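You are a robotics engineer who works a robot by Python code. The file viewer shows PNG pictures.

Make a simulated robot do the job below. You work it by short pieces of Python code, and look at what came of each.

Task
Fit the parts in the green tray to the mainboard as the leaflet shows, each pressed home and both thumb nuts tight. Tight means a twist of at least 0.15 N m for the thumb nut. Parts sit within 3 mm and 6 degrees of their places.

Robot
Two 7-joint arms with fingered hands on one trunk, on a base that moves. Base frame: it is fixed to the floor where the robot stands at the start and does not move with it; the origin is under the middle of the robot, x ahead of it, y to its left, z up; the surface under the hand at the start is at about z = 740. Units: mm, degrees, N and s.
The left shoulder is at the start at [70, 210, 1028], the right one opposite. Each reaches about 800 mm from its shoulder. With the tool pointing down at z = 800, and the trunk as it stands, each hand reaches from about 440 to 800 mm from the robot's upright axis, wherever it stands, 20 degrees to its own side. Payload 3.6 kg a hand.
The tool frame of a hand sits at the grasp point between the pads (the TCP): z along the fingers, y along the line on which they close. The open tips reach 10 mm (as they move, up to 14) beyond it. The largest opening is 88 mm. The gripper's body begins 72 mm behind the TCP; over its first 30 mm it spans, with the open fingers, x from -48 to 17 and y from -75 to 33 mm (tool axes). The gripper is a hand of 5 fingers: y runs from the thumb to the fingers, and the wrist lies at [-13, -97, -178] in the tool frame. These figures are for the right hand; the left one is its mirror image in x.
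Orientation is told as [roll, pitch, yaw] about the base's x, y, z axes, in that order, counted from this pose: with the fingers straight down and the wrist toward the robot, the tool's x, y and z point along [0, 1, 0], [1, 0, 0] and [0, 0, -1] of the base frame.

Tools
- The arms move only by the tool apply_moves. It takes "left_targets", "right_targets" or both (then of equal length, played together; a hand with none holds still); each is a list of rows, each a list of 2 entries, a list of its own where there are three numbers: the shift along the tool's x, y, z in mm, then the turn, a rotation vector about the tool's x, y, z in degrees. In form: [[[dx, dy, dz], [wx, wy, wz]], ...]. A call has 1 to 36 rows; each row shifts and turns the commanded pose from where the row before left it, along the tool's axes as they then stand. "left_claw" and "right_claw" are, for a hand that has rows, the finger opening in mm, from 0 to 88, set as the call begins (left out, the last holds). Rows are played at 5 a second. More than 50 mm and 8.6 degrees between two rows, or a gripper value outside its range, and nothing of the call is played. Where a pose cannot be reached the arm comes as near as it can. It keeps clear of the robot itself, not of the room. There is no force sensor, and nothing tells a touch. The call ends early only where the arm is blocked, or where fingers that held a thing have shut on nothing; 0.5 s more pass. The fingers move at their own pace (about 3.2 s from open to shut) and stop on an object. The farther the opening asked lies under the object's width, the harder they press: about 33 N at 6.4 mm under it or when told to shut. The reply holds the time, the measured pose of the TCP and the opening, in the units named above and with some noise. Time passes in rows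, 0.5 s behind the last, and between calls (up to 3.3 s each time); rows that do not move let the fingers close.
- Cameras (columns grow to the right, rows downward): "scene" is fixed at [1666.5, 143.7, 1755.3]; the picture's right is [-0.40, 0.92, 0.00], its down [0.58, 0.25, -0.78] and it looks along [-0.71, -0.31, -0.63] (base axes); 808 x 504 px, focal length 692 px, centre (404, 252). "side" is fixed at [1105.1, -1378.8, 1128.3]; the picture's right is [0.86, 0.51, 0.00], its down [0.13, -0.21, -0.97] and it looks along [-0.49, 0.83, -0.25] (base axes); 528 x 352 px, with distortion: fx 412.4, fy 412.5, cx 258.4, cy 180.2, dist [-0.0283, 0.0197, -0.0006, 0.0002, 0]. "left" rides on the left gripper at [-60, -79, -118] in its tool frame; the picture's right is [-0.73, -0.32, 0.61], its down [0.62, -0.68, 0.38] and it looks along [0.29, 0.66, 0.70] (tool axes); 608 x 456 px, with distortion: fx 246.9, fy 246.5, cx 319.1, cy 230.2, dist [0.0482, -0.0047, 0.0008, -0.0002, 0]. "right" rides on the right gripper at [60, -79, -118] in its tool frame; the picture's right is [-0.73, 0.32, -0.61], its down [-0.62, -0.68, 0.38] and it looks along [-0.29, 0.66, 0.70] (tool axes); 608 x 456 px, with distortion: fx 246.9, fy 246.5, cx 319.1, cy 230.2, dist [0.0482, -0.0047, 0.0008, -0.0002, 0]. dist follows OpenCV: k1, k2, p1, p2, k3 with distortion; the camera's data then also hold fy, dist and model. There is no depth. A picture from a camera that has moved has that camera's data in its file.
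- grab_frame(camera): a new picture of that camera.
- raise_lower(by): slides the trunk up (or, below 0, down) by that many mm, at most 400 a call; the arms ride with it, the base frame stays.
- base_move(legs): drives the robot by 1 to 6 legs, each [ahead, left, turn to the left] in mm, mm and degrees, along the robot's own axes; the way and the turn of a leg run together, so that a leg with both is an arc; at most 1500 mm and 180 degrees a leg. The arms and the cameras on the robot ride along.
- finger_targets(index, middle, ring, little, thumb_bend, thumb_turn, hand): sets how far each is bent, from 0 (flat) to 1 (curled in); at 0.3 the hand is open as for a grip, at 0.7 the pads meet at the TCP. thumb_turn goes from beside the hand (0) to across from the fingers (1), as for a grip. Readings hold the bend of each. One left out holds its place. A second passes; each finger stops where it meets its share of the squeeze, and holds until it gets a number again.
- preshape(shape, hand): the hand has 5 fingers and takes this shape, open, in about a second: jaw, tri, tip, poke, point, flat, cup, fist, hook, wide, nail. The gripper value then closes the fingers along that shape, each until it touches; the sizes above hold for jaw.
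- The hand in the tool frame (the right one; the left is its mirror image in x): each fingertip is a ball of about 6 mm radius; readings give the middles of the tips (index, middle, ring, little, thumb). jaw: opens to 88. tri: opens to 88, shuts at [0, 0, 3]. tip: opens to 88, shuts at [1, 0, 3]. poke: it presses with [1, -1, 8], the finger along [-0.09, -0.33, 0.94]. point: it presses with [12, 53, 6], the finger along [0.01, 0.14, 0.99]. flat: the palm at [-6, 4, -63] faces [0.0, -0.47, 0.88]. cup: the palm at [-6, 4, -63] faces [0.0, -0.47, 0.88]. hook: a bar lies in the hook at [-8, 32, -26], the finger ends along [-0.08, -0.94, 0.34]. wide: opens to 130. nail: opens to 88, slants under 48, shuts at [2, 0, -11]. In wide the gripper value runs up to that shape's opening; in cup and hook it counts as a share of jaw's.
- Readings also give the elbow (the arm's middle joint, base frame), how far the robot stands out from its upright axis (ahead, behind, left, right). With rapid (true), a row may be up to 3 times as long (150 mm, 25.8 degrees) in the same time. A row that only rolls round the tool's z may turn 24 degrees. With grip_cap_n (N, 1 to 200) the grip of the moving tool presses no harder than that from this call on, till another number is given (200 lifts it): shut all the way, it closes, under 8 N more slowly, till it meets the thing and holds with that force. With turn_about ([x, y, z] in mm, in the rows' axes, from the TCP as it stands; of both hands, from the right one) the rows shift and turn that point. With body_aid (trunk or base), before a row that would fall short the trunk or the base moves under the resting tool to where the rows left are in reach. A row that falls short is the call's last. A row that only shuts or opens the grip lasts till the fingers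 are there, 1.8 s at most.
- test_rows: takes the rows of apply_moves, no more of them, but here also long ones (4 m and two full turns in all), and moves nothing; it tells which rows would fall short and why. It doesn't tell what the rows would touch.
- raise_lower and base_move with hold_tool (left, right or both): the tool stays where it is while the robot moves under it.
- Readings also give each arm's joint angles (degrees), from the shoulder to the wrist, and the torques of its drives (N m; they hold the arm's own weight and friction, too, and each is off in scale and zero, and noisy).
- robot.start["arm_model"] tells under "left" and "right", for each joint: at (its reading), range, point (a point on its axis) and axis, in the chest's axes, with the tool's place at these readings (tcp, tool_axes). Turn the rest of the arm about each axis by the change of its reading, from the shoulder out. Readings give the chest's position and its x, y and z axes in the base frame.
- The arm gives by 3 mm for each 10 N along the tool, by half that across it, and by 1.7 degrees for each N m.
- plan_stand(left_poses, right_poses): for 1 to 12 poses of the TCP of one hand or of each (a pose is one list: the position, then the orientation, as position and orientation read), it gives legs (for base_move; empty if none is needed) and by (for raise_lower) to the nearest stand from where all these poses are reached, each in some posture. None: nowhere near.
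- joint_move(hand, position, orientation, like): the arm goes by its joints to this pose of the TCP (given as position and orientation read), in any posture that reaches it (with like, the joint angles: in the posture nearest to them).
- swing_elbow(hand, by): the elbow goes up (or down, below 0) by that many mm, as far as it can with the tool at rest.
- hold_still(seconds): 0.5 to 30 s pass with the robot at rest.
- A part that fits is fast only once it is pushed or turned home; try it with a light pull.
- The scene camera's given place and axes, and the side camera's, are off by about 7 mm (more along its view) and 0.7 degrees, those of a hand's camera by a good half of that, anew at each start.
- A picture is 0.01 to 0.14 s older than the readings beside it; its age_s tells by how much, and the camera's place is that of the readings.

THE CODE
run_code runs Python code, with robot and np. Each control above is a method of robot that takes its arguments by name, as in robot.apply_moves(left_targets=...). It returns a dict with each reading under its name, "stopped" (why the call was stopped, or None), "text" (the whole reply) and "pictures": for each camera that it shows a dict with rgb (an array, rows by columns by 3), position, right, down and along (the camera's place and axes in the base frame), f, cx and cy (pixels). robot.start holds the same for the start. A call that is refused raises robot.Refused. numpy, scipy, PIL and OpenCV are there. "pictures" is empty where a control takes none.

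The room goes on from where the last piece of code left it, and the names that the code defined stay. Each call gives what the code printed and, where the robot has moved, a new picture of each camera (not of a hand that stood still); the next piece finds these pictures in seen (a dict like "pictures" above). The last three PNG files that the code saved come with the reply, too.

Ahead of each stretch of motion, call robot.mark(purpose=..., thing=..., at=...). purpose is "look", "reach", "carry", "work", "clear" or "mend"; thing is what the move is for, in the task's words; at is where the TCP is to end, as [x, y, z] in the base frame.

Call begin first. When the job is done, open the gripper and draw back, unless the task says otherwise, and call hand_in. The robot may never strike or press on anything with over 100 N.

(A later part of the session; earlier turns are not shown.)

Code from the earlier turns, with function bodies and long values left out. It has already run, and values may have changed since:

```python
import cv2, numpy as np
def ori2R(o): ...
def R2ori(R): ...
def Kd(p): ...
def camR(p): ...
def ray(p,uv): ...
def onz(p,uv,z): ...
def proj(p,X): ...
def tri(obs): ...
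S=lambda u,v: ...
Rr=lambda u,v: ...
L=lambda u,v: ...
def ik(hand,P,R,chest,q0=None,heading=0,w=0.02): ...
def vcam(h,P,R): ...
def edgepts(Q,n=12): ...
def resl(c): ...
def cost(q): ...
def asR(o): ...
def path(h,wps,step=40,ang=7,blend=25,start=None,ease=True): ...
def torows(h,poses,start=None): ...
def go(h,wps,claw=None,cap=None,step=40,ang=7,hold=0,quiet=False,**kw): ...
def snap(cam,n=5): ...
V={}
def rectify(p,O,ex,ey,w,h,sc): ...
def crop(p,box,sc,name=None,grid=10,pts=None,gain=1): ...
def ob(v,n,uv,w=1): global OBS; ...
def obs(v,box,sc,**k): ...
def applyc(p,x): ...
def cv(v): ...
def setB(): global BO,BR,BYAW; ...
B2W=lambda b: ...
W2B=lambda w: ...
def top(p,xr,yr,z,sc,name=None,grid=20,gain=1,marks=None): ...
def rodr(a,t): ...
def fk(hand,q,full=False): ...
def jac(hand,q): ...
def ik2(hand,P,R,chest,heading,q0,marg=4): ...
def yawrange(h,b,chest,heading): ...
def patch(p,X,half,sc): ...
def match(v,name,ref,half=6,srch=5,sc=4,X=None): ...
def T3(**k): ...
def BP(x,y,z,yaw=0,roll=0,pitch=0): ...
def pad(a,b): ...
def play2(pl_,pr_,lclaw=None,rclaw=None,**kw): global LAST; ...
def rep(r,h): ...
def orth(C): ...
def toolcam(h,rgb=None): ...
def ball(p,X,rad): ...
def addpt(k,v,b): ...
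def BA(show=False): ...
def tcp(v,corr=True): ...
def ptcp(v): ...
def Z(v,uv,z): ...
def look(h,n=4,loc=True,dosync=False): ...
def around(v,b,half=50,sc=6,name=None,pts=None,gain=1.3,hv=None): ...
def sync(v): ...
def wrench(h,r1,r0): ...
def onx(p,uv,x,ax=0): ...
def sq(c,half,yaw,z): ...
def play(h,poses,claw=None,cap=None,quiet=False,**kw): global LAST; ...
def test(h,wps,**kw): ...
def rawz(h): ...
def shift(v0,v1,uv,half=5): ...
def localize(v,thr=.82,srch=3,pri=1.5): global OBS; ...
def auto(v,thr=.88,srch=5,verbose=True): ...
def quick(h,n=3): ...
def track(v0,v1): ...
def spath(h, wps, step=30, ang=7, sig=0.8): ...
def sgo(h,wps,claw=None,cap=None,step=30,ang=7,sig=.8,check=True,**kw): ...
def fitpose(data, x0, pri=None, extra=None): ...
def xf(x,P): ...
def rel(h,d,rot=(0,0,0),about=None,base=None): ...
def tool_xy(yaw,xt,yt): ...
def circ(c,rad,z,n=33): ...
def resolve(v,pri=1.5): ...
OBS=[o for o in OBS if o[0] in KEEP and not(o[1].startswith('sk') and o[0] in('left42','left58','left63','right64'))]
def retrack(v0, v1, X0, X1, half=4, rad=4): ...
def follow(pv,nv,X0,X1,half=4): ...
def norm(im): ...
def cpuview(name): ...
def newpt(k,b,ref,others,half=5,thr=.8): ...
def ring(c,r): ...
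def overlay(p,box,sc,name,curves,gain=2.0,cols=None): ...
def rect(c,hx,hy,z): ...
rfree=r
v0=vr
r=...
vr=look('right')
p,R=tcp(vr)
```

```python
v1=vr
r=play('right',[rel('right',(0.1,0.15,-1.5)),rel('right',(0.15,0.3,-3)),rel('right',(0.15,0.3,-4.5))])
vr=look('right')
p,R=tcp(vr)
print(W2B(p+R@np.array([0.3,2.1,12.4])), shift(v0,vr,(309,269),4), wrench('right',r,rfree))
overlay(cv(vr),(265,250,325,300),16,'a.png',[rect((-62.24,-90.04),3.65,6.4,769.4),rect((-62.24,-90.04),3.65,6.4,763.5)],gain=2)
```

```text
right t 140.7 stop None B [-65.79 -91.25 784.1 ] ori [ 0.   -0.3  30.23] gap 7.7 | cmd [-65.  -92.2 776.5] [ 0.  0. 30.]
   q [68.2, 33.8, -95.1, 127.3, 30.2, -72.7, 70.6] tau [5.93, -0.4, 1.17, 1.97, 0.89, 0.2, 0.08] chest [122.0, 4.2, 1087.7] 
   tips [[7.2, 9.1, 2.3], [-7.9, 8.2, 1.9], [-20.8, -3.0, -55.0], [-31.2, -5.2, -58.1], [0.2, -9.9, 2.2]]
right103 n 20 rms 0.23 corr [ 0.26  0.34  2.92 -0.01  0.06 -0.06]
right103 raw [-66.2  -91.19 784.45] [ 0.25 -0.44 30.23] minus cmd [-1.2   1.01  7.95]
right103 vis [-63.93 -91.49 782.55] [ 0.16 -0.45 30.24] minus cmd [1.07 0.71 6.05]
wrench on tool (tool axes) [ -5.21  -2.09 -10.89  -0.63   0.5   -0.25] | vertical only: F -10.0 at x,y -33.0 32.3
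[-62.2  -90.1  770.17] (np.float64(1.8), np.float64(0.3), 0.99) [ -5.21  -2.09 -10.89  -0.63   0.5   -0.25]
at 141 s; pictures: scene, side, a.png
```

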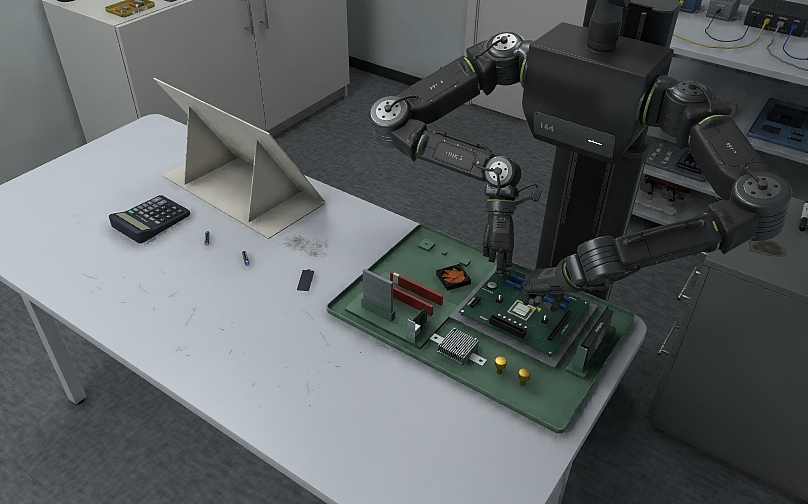

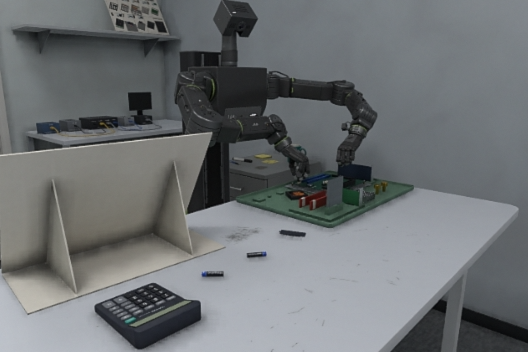

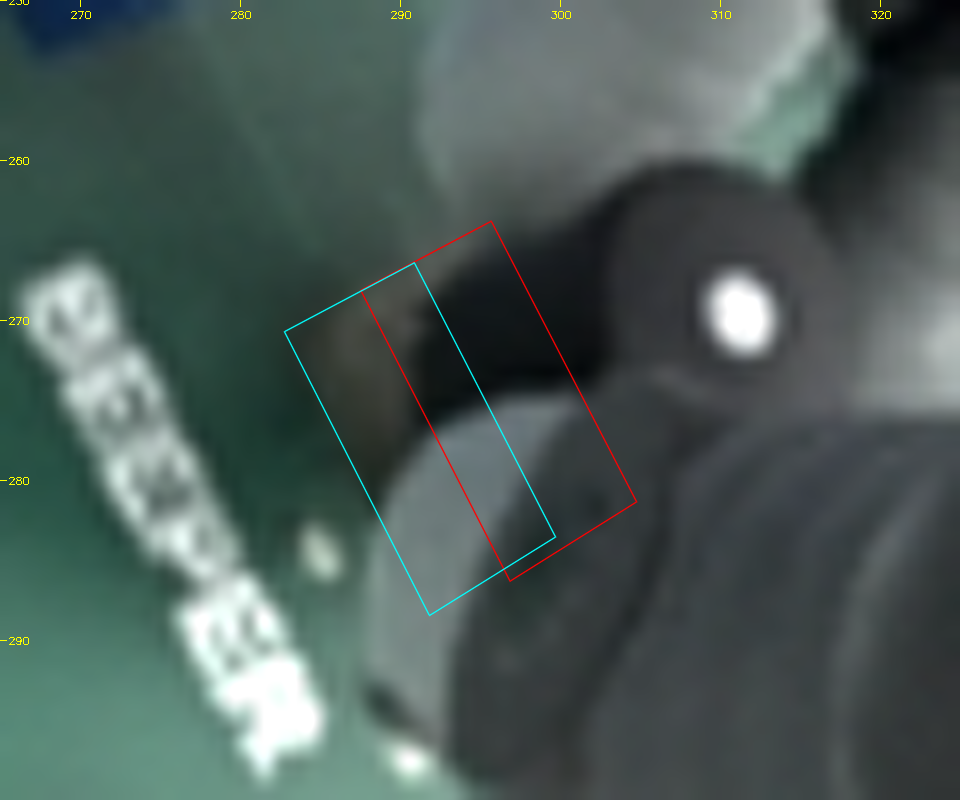

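```python
vl=look('left')
def blob(v,uv,half=4,dark=False):
    g=V[v]['rgb'].astype(float).mean(2); u,w=int(round(uv[0])),int(round(uv[1]))
    a=g[w-half:w+half+1,u-half:u+half+1]
    if dark: a=-a
    a=np.clip(a-(a.min()+0.45*(a.max()-a.min())),0,None)
    yy,xx=np.mgrid[-half:half+1,-half:half+1]
    return np.array([u+(a*xx).sum()/a.sum(),w+(a*yy).sum()/a.sum()])
def zat(v,uv,xy):
    from scipy.optimize import minimize_scalar
    f=lambda z: np.sum((proj(cv(v),B2W(np.array([xy[0],xy[1],z])))-uv)**2)
    s=minimize_scalar(f,bounds=(700,900),method='bounded'); return round(s.x,2),round(np.sqrt(s.fun),2)
for v in ['right99','right101','right102','right103']:
    uv=blob(v,(310,269)); print(v,uv,zat(v,uv,(-62.3,-90.0)))
print(zat('right94',blob('right94',(309,268)),(-69.8,-290.1)))
around(vl,(-62.2,-90,775),30,16,'b.png',pts=[(-62.24,-90.04,769.4)],gain=2.2)
around('right93',(-70,-290,756),30,16,'a.png',gain=2.2)
```

```text
left104 n 33 rms 0.2 corr [-0.46  0.76  0.68 -0.    0.05  0.1 ]
left104 raw [ 34.68  42.57 815.89] [ -0.16  -0.76 -90.11] minus cmd [-0.32  0.57  0.89]
left104 vis [ 35.63  42.52 815.35] [ -0.12  -0.7  -90.19] minus cmd [0.63 0.52 0.35]
right99 [309.07 268.82] (np.float64(796.32), np.float64(0.89))
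right101 [309.05 268.84] (np.float64(791.41), np.float64(0.33))
right102 [309.27 269.31] (np.float64(784.88), np.float64(2.07))
right103 [310.98 269.18] (np.float64(785.13), np.float64(2.08))
(np.float64(763.78), np.float64(0.26))
left104 box (np.float64(346.0), np.float64(85.0)) scale 16
right93 box (np.float64(258.0), np.float64(250.0)) scale 16
at 141 s; pictures: b.png, a.png
```

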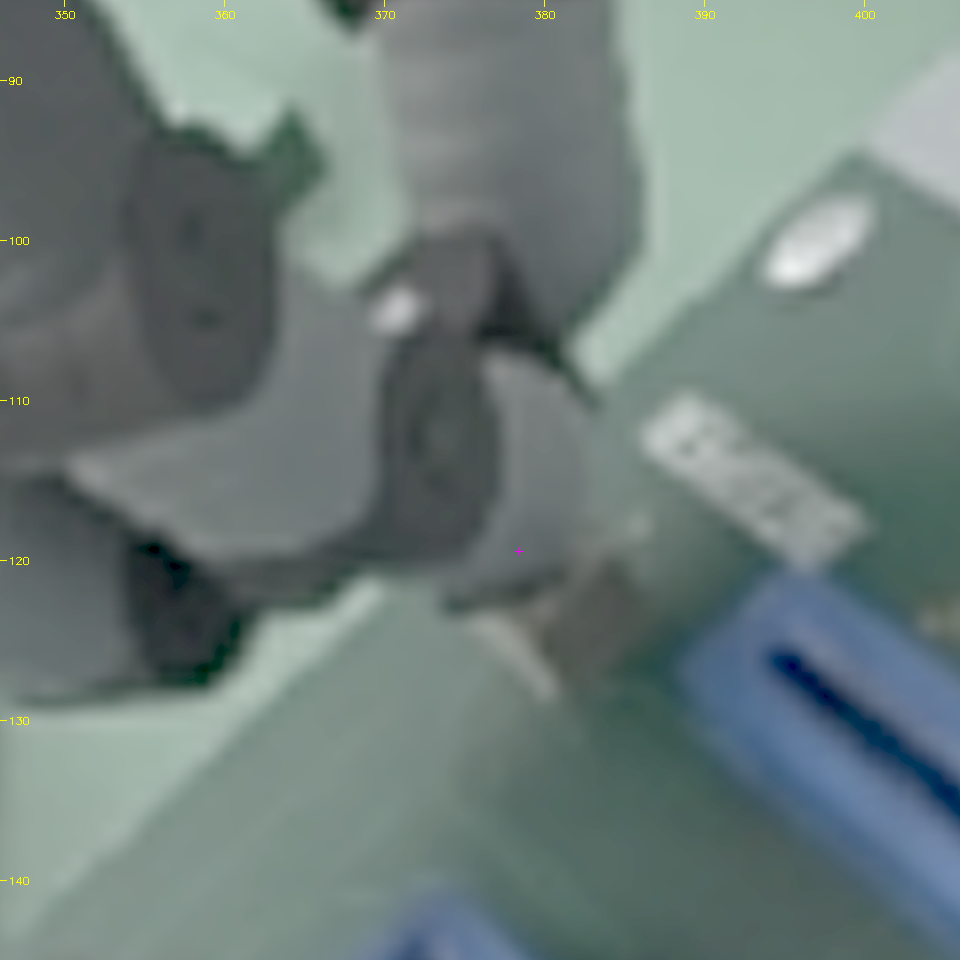

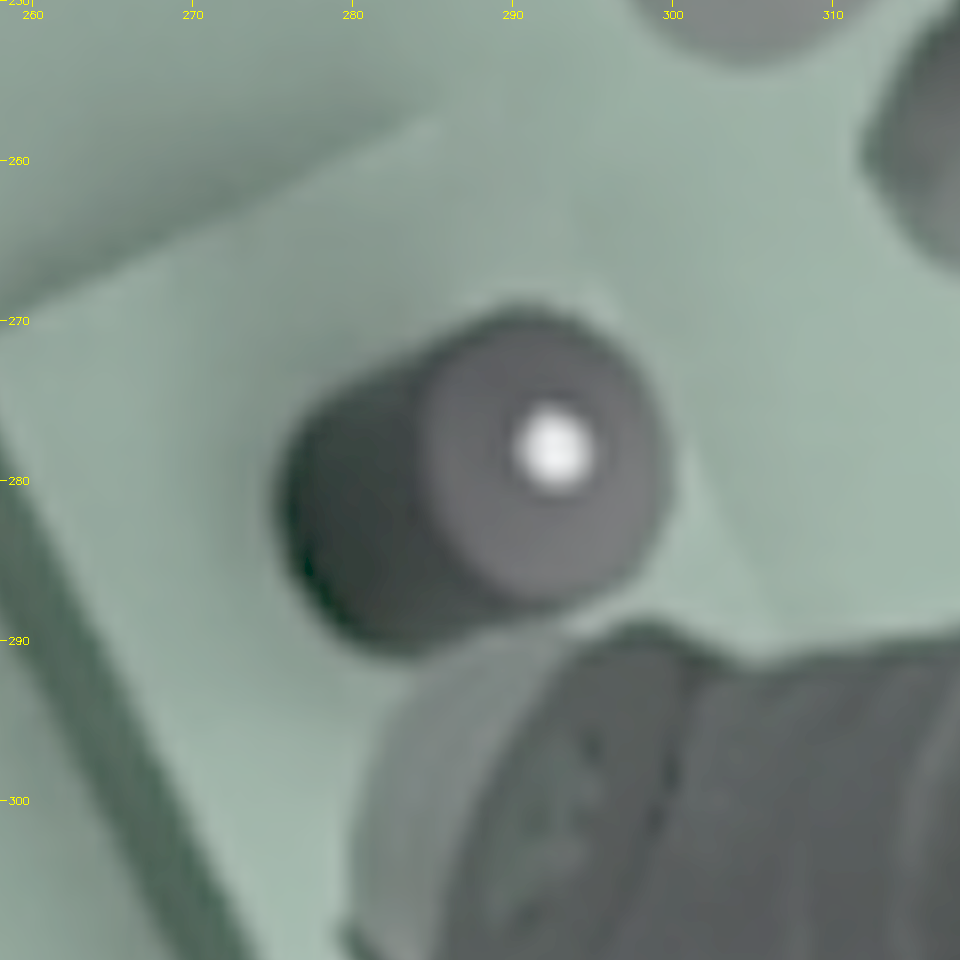

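```python
ul=blob(vl,(371,104),2); print(ul)
print(T3(**{vl:ul,vr:blob(vr,(310,269))}))
print(zat(vl,ul,(-62.3,-90.0)))
u93=blob('right93',(293,278),3); print(u93, zat('right93',u93,(-69.8,-290.1)), zat('right93',u93,(-70.3,-290.1)))
print([k for k in V if k.startswith('right')][:40])
print([ (v,OBS[v]['beep']) for v in OBS if 'beep' in OBS[v]] if isinstance(OBS,dict) else [o for o in OBS if o[1]=='beep'])
```

```text
[370.73 104.48]
(array([-63.46, -91.14, 786.4 ]), np.float64(0.0))
(np.float64(787.39), np.float64(1.2))
[292.78 278.1 ] (np.float64(762.03), np.float64(0.4)) (np.float64(762.73), np.float64(0.33))
['right0', 'right2', 'right20', 'right43', 'right47', 'right49', 'right51', 'right53', 'right54', 'right57', 'right64', 'right67', 'right69', 'right71', 'right73', 'right75', 'right78', 'right80', 'right82', 'right84', 'right87', 'right89', 'right91', 'right93', 'right94', 'right96', 'right98', 'right99', 'right101', 'right102', 'right103']
[('scene0', 'beep', array([426.12, 239.88]), 1), ('right0', 'beep', array([185.33, 365.  ]), 1), ('side0', 'beep', array([258.83, 194.67]), 1), ('right2', 'beep', array([247.71, 300.21]), 1), ('left63', 'beep', array([298.64, 101.15]), 1), ('right64', 'beep', array([247.38, 298.61]), 1), ('left66', 'beep', array([293.12,  92.66]), 1), ('right67', 'beep', array([247.38, 298.6 ]), 1), ('left68', 'beep', array([291.13,  90.77]), 1), ('right69', 'beep', array([247.59, 298.55]), 1), ('left70', 'beep', array([293.74,  94.38]), 1), ('right71', 'beep', array([247.34, 298.61]), 1), ('left72', 'beep', array([290.6 ,  90.56]), 1), ('right73', 'beep', array([247.71, 297.88]), 1), ('left74', 'beep', array([301.72, 103.27]), 1), ('right75', 'beep', array([247.34, 298.6 ]), 1), ('right47', 'beep', array([247.29, 298.45]), 1), ('right49', 'beep',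 array([247.29, 298.46]), 1), ('right51', 'beep', array([248.02, 297.89]), 1), ('right53', 'beep', array([247.04, 298.47]), 1), ('right54', 'beep', array([247.25, 298.42]), 1), ('right57', 'beep', array([247.8 , 297.92]), 1), ('left77', 'beep', array([295.14,  47.17]), 1), ('right78', 'beep', array([247.47, 298.86]), 1), ('left79', 'beep', array([295.09,  47.09]), 1), ('right80', 'beep', array([247.56, 298.72]), 1), ('left81', 'beep', array([296.27,  49.39]), 1), ('right82', 'beep', array([247.34, 298.85]), 1), ('left83', 'beep', array([300.85,  56.77]), 1), ('right84', 'beep', array([247.47, 298.86]), 1), ('right87', 'beep', array([247.45, 298.91]), 1), ('left88', 'beep', array([296.12,  49.27]), 1), ('right89', 'beep', array([247.5 , 298.76]), 1), ('left90', 'beep', array([298.29,  52.66]), 1), ('right91', 'beep', array([247.47, 298.86]), 1), ('left92', 'beep', array([321.97,  64.45]), 1), ('right93', 'beep', array([292.84, 278.26]), 1)]
at 141 s; pictures: none, as the robot has not moved
```

```python
ur=blob(vr,(310,269))
cur=[]
for z in [784.4,786.4]:
    c=Z(vr,ur,z); print(c)
    cur.append([B2W(np.array(q)) for q in ring(c-[0,0,0.5],6)])
for z in [784.4,786.4]:
    c=Z(vr,ur,z)
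    cur.append([B2W(np.array(q)) for q in ring(c,1.5)])
overlay(cv(vl),(358,92,392,130),26,'a.png',cur+[rect((-62.24,-90.04),3.65,6.4,769.4)],gain=3,cols=[(255,0,0),(0,255,255)]*3)
overlay(cv(vl),(358,92,392,130),26,'b.png',[],gain=3)
overlay(cv(vr),(278,255,320,292),24,'c.png',[],gain=5)
```

```text
[-61.73 -91.27 784.4 ]
[-63.43 -91.15 786.4 ]
at 141 s; pictures: a.png, b.png, c.png
```

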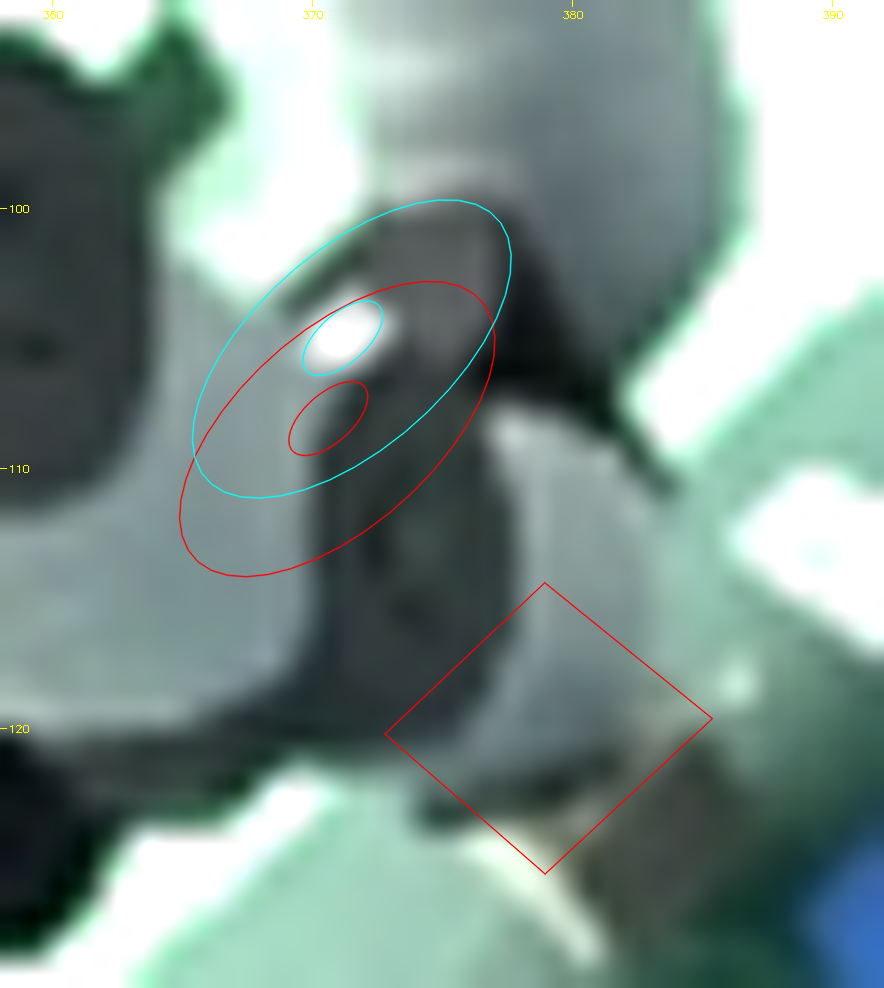

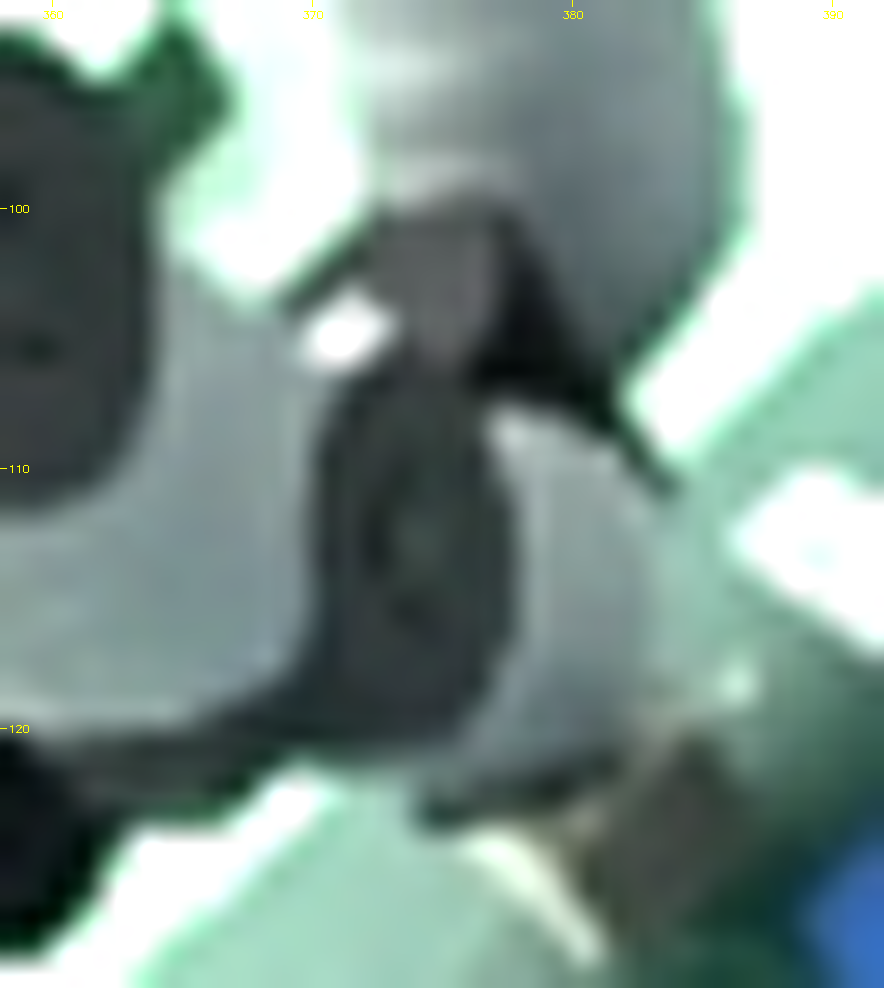

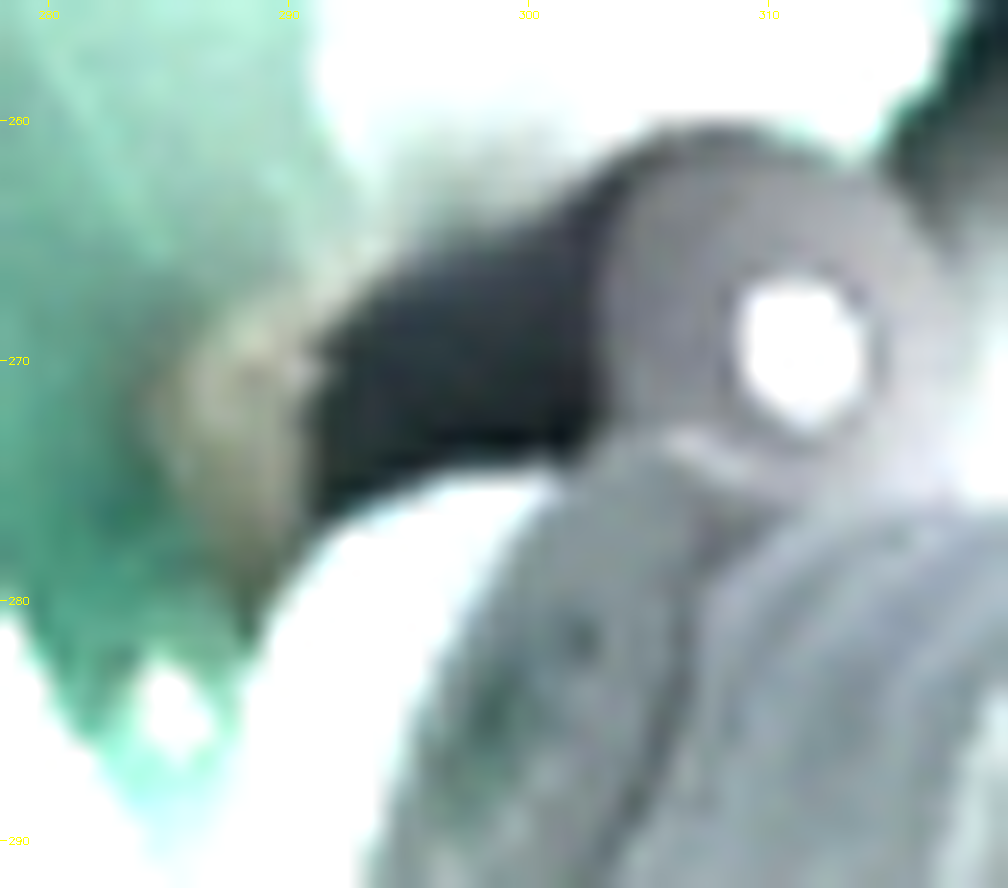

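```python
def bring(c,r): return [B2W(np.array(q)) for q in ring(np.array(c,float),r)]
c=Z('right93',u93,762.6); print(c)
overlay(cv('right93'),(268,262,308,298),24,'a.png',[bring(c-[0,0,0.6],5.8),bring(c-[0,0,12.4],5.8)],gain=2.5)
c=Z(vr,ur,786.2); print(c)
overlay(cv(vr),(280,255,320,291),24,'b.png',[bring(c-[0,0,0.6],5.8),bring(c-[0,0,12.4],5.8),rect((-62.24,-90.04),1.65,4.5,769.4)],gain=4)
```

```text
[ -70.22 -290.32  762.6 ]
[-63.26 -91.17 786.2 ]
at 141 s; pictures: a.png, b.png
```

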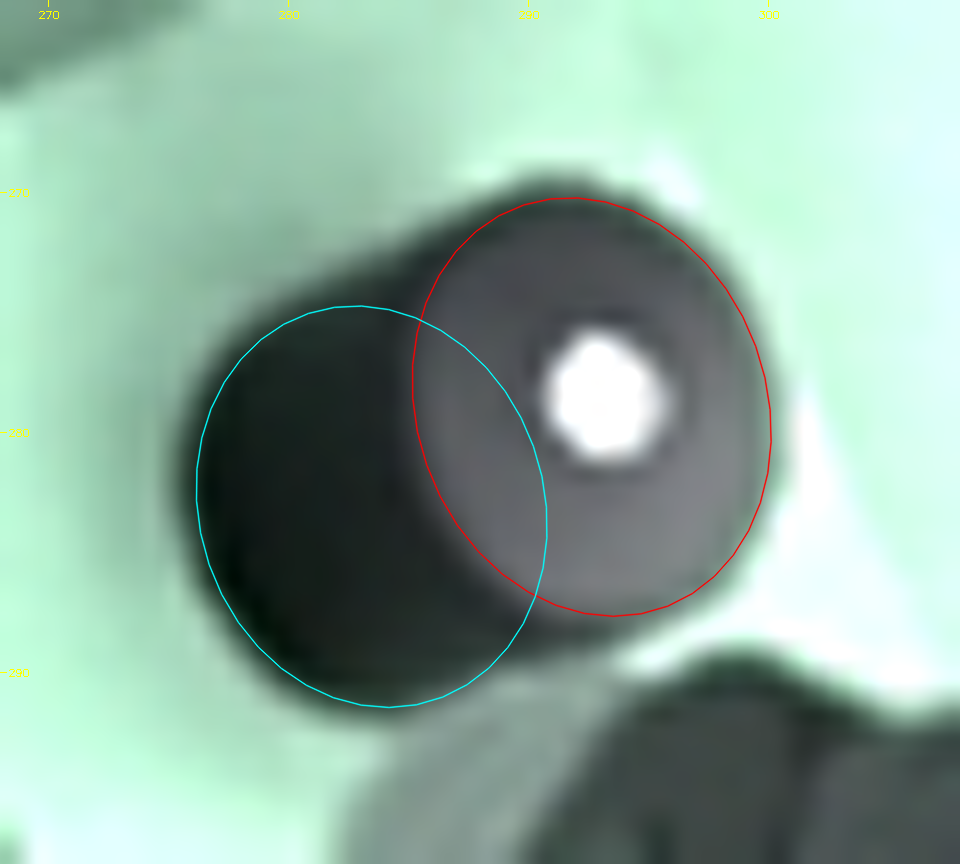

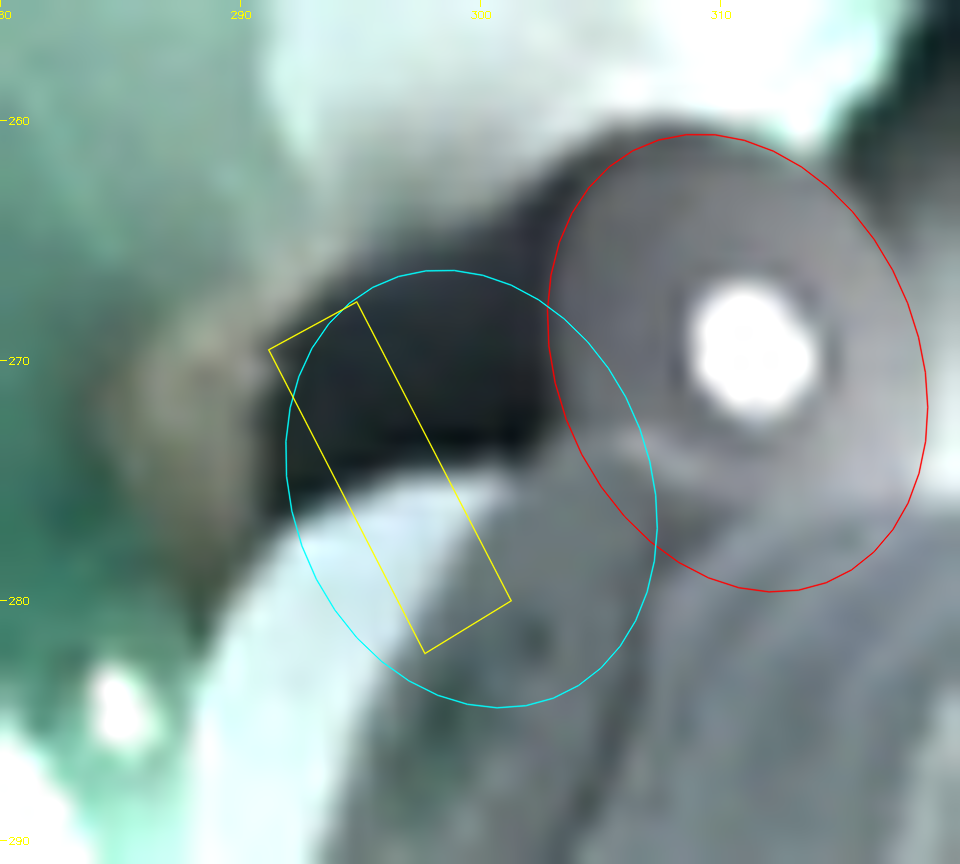

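```python
r=play('right',[rel('right',(0,0,4)),rel('right',(0.3,0.3,7)),rel('right',(1.1,1.1,7.5))])
vr=look('right'); vl=look('left')
ur=blob(vr,(310,269)); 
print(ur, wrench('right',r,rfree))
ul=blob(vl,(371,104),2); print(ul)
print(T3(**{vl:ul,vr:ur}))
overlay(cv(vl),(358,92,392,130),26,'a.png',[],gain=3)
overlay(cv(vr),(280,255,320,291),24,'b.png',[rect((-62.24,-90.04),1.65,4.5,769.4)],gain=4)
```

```text
right t 141.5 stop None B [-64.25 -90.81 785.1 ] ori [ 0.1  -0.1  30.23] gap 7.4 | cmd [-63.9 -91.1 784. ] [ 0.  0. 30.]
   q [68.6, 33.6, -94.7, 127.3, 31.1, -73.0, 70.3] tau [11.24, -0.12, 5.14, 2.82, -0.27, 0.19, 0.05] chest [121.4, 5.1, 1088.8] 
   tips [[7.3, 8.7, 3.4], [-8.3, 8.9, 2.8], [-20.8, -3.0, -55.0], [-31.2, -5.2, -58.1], [0.2, -9.9, 2.2]]
right105 n 22 rms 0.25 corr [-0.73 -0.48  1.39 -0.01  0.3  -0.04]
right105 raw [-64.16 -90.76 785.55] [ 0.36 -0.02 30.36] minus cmd [-0.26  0.34  1.55]
right105 vis [-62.99 -90.3  784.81] [ 0.12 -0.18 30.27] minus cmd [0.91 0.8  0.81]
left106 n 34 rms 0.23 corr [-0.44  0.69  0.74 -0.02  0.06  0.09]
left106 raw [ 35.01  42.94 815.9 ] [ -0.17  -0.77 -90.09] minus cmd [0.01 0.94 0.9 ]
left106 vis [ 35.93  42.86 815.3 ] [ -0.14  -0.69 -90.17] minus cmd [0.93 0.86 0.3 ]
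wrench on tool (tool axes) [-2.24 -2.42  1.67 -0.78  0.48 -0.18] | vertical only: F 1.9 at x,y -44.8 -190.2
[309.62 269.62] [-2.24 -2.42  1.67 -0.78  0.48 -0.18]
[370.27 103.41]
(array([-63.1 , -89.8 , 788.12]), np.float64(0.0))
at 142 s; pictures: scene, side, a.png, b.png
```

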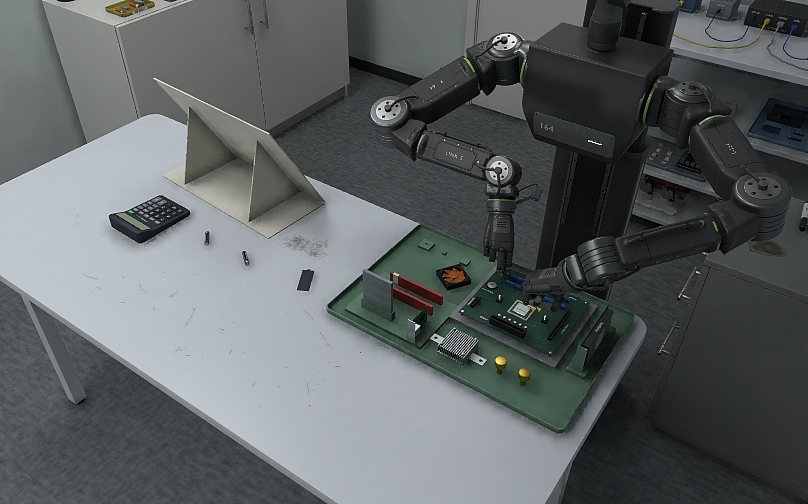

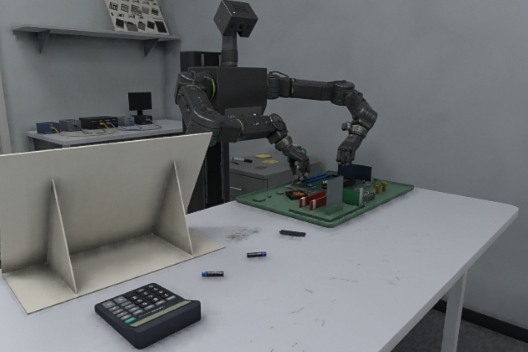

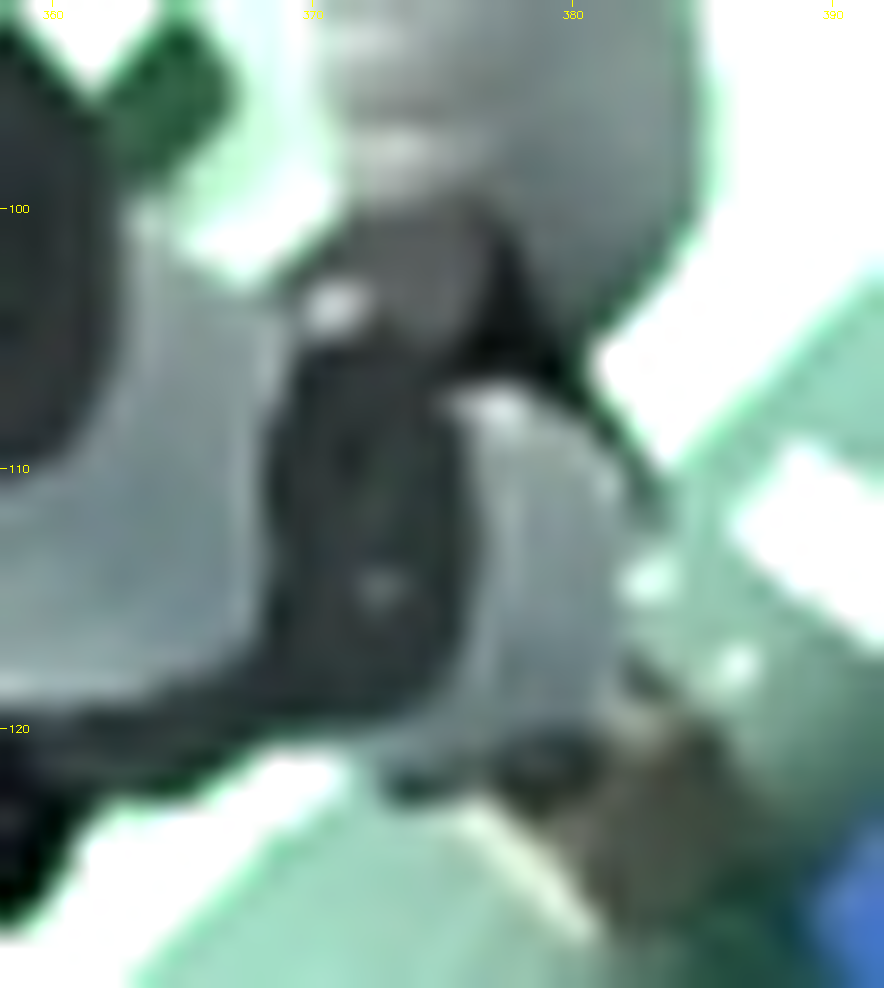

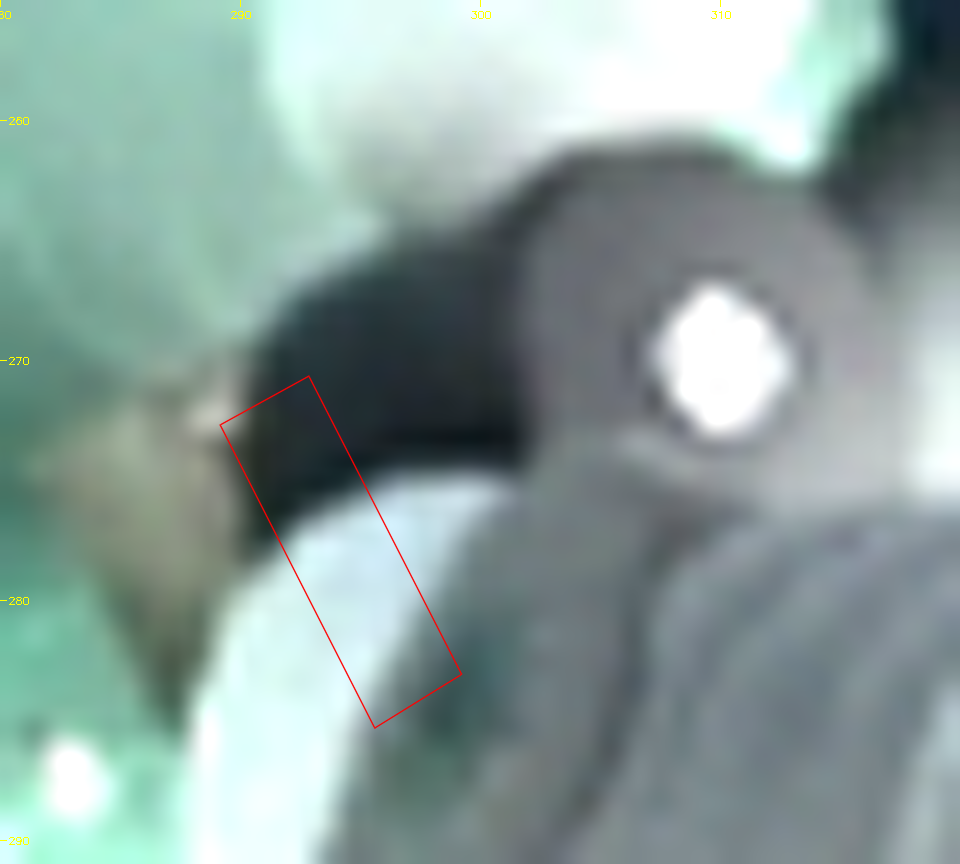

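```python
v0=vr
r=play('right',[rel('right',(0.3,0,-2)),rel('right',(0.35,0.1,-4)),rel('right',(0.35,0.1,-6)),rel('right',(0.35,0.1,-7.5))])
vr=look('right'); vl=look('left')
ur=blob(vr,(310,269)); 
print(ur, wrench('right',r,rfree))
print(zat(vr,ur,(-62.3,-90)))
overlay(cv(vl),(358,92,392,130),26,'a.png',[],gain=3)
overlay(cv(vr),(280,255,320,291),24,'b.png',[rect((-62.24,-90.04),1.65,4.5,769.4)],gain=4)
```

```text
right t 142.7 stop None B [-64.67 -90.29 779.8 ] ori [ 0.   -0.1  30.13] gap 8.0 | cmd [-63.55 -91.   776.5 ] [ 0.  0. 30.]
   q [67.8, 33.3, -95.1, 126.5, 30.0, -72.6, 70.4] tau [8.95, -1.26, 4.07, 3.04, -0.05, 0.77, 0.13] chest [121.1, 4.6, 1088.9] 
   tips [[7.4, 8.0, 2.1], [-8.4, 8.8, 2.1], [-20.8, -3.0, -55.0], [-31.2, -5.2, -58.1], [0.2, -9.9, 2.2]]
right107 n 17 rms 0.22 corr [-1.7  -0.12  2.68  0.03  0.15  0.01]
right107 raw [-63.6  -91.11 781.17] [ 0.09 -0.12 30.18] minus cmd [-0.05 -0.11  4.67]
right107 vis [-62.47 -90.11 778.57] [ 0.01 -0.24 30.13] minus cmd [1.08 0.89 2.07]
left108 n 34 rms 0.24 corr [-0.43  0.79  0.73 -0.01  0.05  0.09]
left108 raw [ 34.89  42.34 815.85] [ -0.18  -0.74 -90.11] minus cmd [-0.11  0.34  0.85]
left108 vis [ 35.86  42.3  815.24] [ -0.15  -0.68 -90.19] minus cmd [0.86 0.3  0.24]
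wrench on tool (tool axes) [-5.4  -2.92 -3.51 -0.36  0.43 -0.17] | vertical only: F -2.5 at x,y -156.5 -36.6
[309.99 269.8 ] [-5.4  -2.92 -3.51 -0.36  0.43 -0.17]
(np.float64(781.74), np.float64(0.31))
at 143 s; pictures: scene, right, side, a.png, b.png
```

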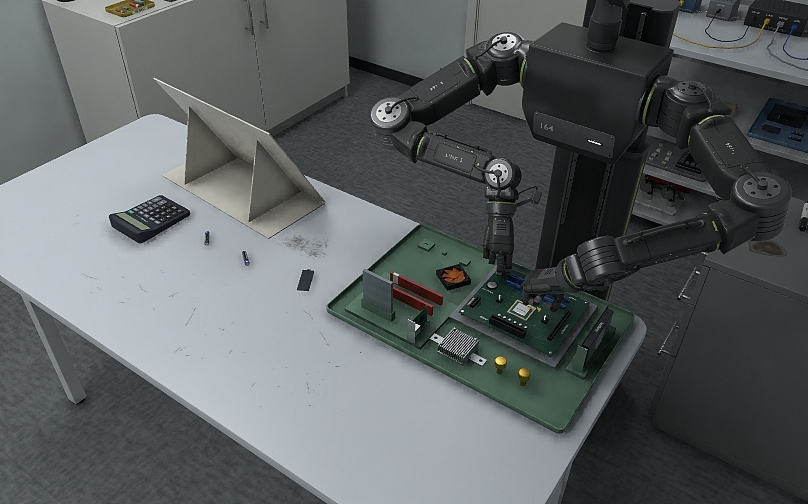

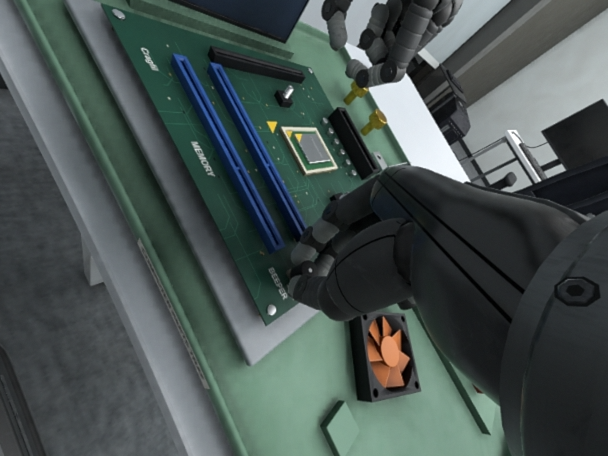

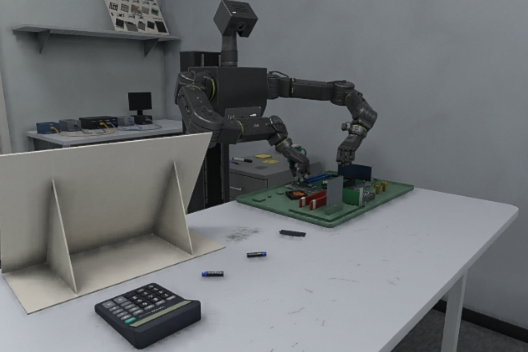

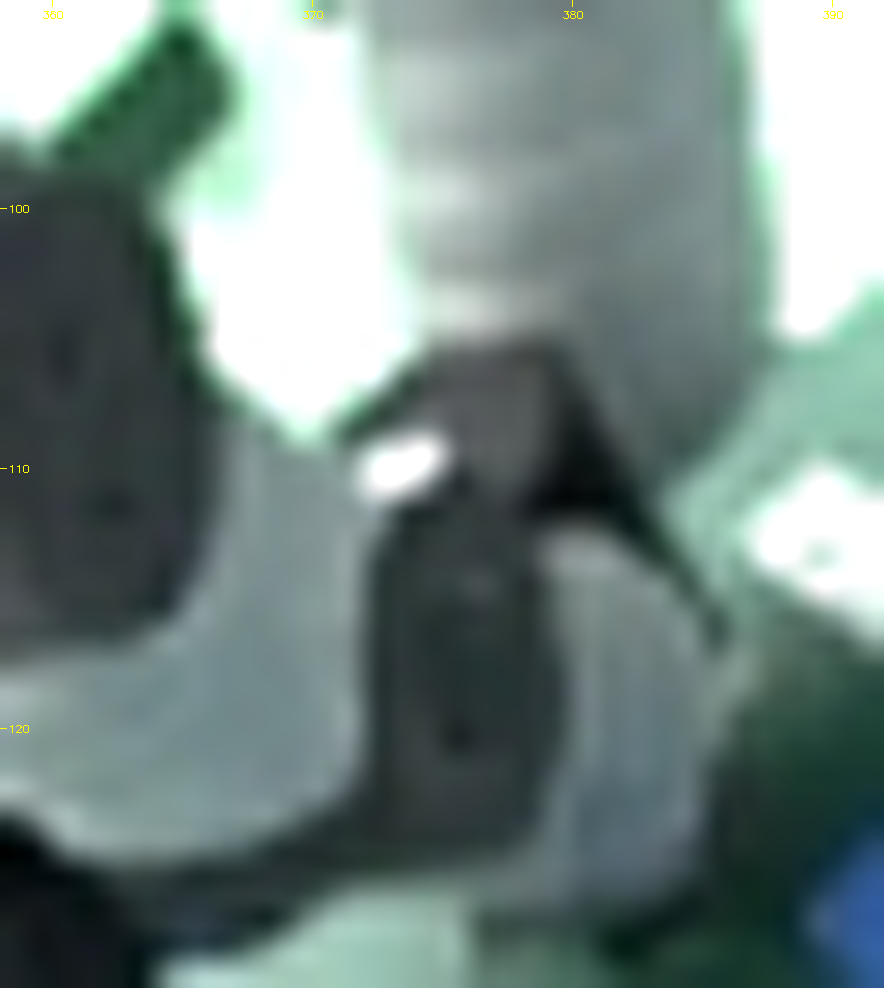

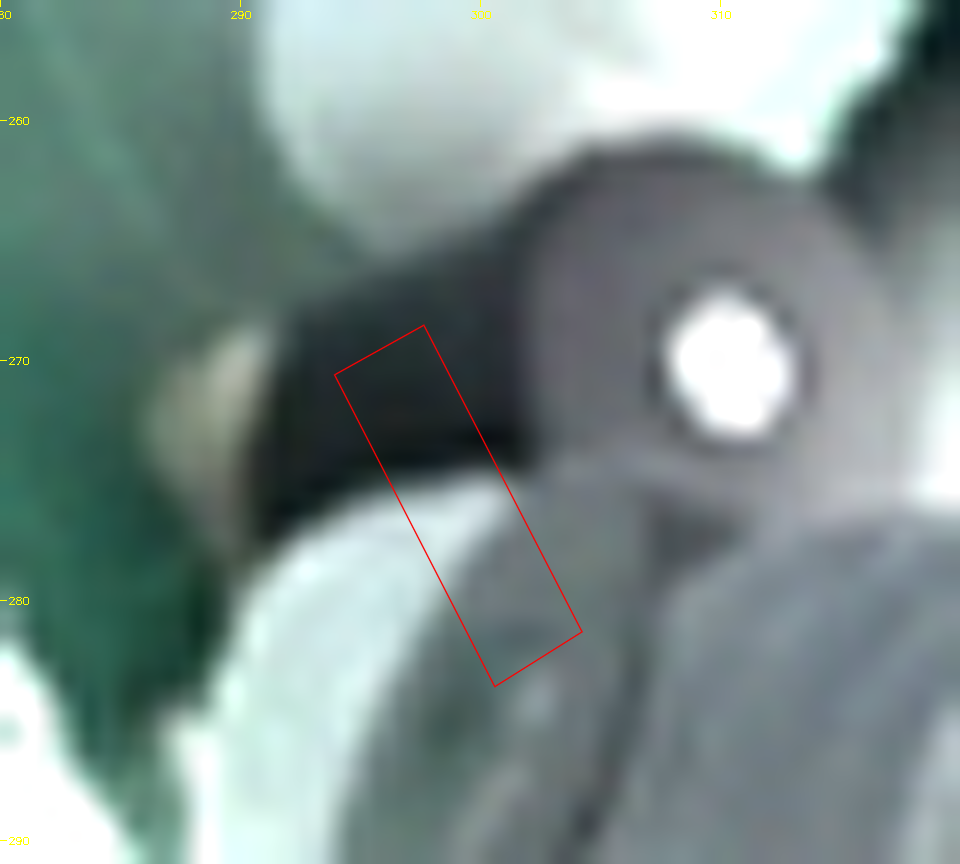

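```python
r=play('right',[rel('right',(0,0,-2)),rel('right',(0,0,-4)),rel('right',(0,0,-6))])
vr=look('right'); vl=look('left')
ur=blob(vr,(311,269)); ul=blob(vl,(373,110),2)
print(ur,ul, wrench('right',r,rfree))
print(zat(vr,ur,(-62.3,-90)), zat(vl,ul,(-62.3,-90)), zat('left108',blob('left108',(373,110),2),(-62.3,-90)))
overlay(cv(vl),(358,92,392,130),26,'a.png',[],gain=3)
overlay(cv(vr),(280,255,320,291),24,'b.png',[rect((-62.24,-90.04),1.65,4.5,769.4)],gain=4)
```

```text
right t 143.6 stop None B [-63.23 -89.87 777.8 ] ori [ 0.2  -0.4  30.23] gap 8.7 | cmd [-63.55 -91.   770.5 ] [ 0.  0. 30.]
   q [67.4, 33.5, -95.2, 126.3, 29.4, -72.1, 70.3] tau [5.75, 0.95, 0.69, 1.06, 0.77, 0.02, 0.02] chest [121.2, 3.4, 1088.8] 
   tips [[6.1, 8.2, 2.0], [-8.4, 8.8, 2.1], [-20.8, -3.0, -55.0], [-31.2, -5.2, -58.1], [-0.6, -8.9, 2.5]]
right109 n 18 rms 0.22 corr [-0.19  0.95  1.31 -0.01  0.12 -0.02]
right109 raw [-63.22 -89.39 778.26] [ 0.24 -0.36 30.29] minus cmd [0.33 1.61 7.76]
right109 vis [-62.46 -90.19 777.05] [ 0.14 -0.42 30.25] minus cmd [1.09 0.81 6.55]
left110 n 32 rms 0.22 corr [-0.84 -0.07 -0.28 -0.    0.01  0.06]
left110 raw [ 34.94  42.74 814.74] [ -0.18  -0.74 -90.16] minus cmd [-0.06  0.74 -0.26]
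left110 vis [ 35.44  42.63 815.47] [ -0.14  -0.71 -90.2 ] minus cmd [0.44 0.63 0.47]
wrench on tool (tool axes) [ -1.73  -1.87 -13.11  -0.34   0.05   0.01] | vertical only: F -12.7 at x,y -15.3 2.4
[311.48 269.24] [372.46 110.24] [ -1.73  -1.87 -13.11  -0.34   0.05   0.01]
(np.float64(781.66), np.float64(0.04)) (np.float64(781.57), np.float64(0.06)) (np.float64(781.87), np.float64(0.06))
at 144 s; pictures: scene, side, a.png, b.png
```

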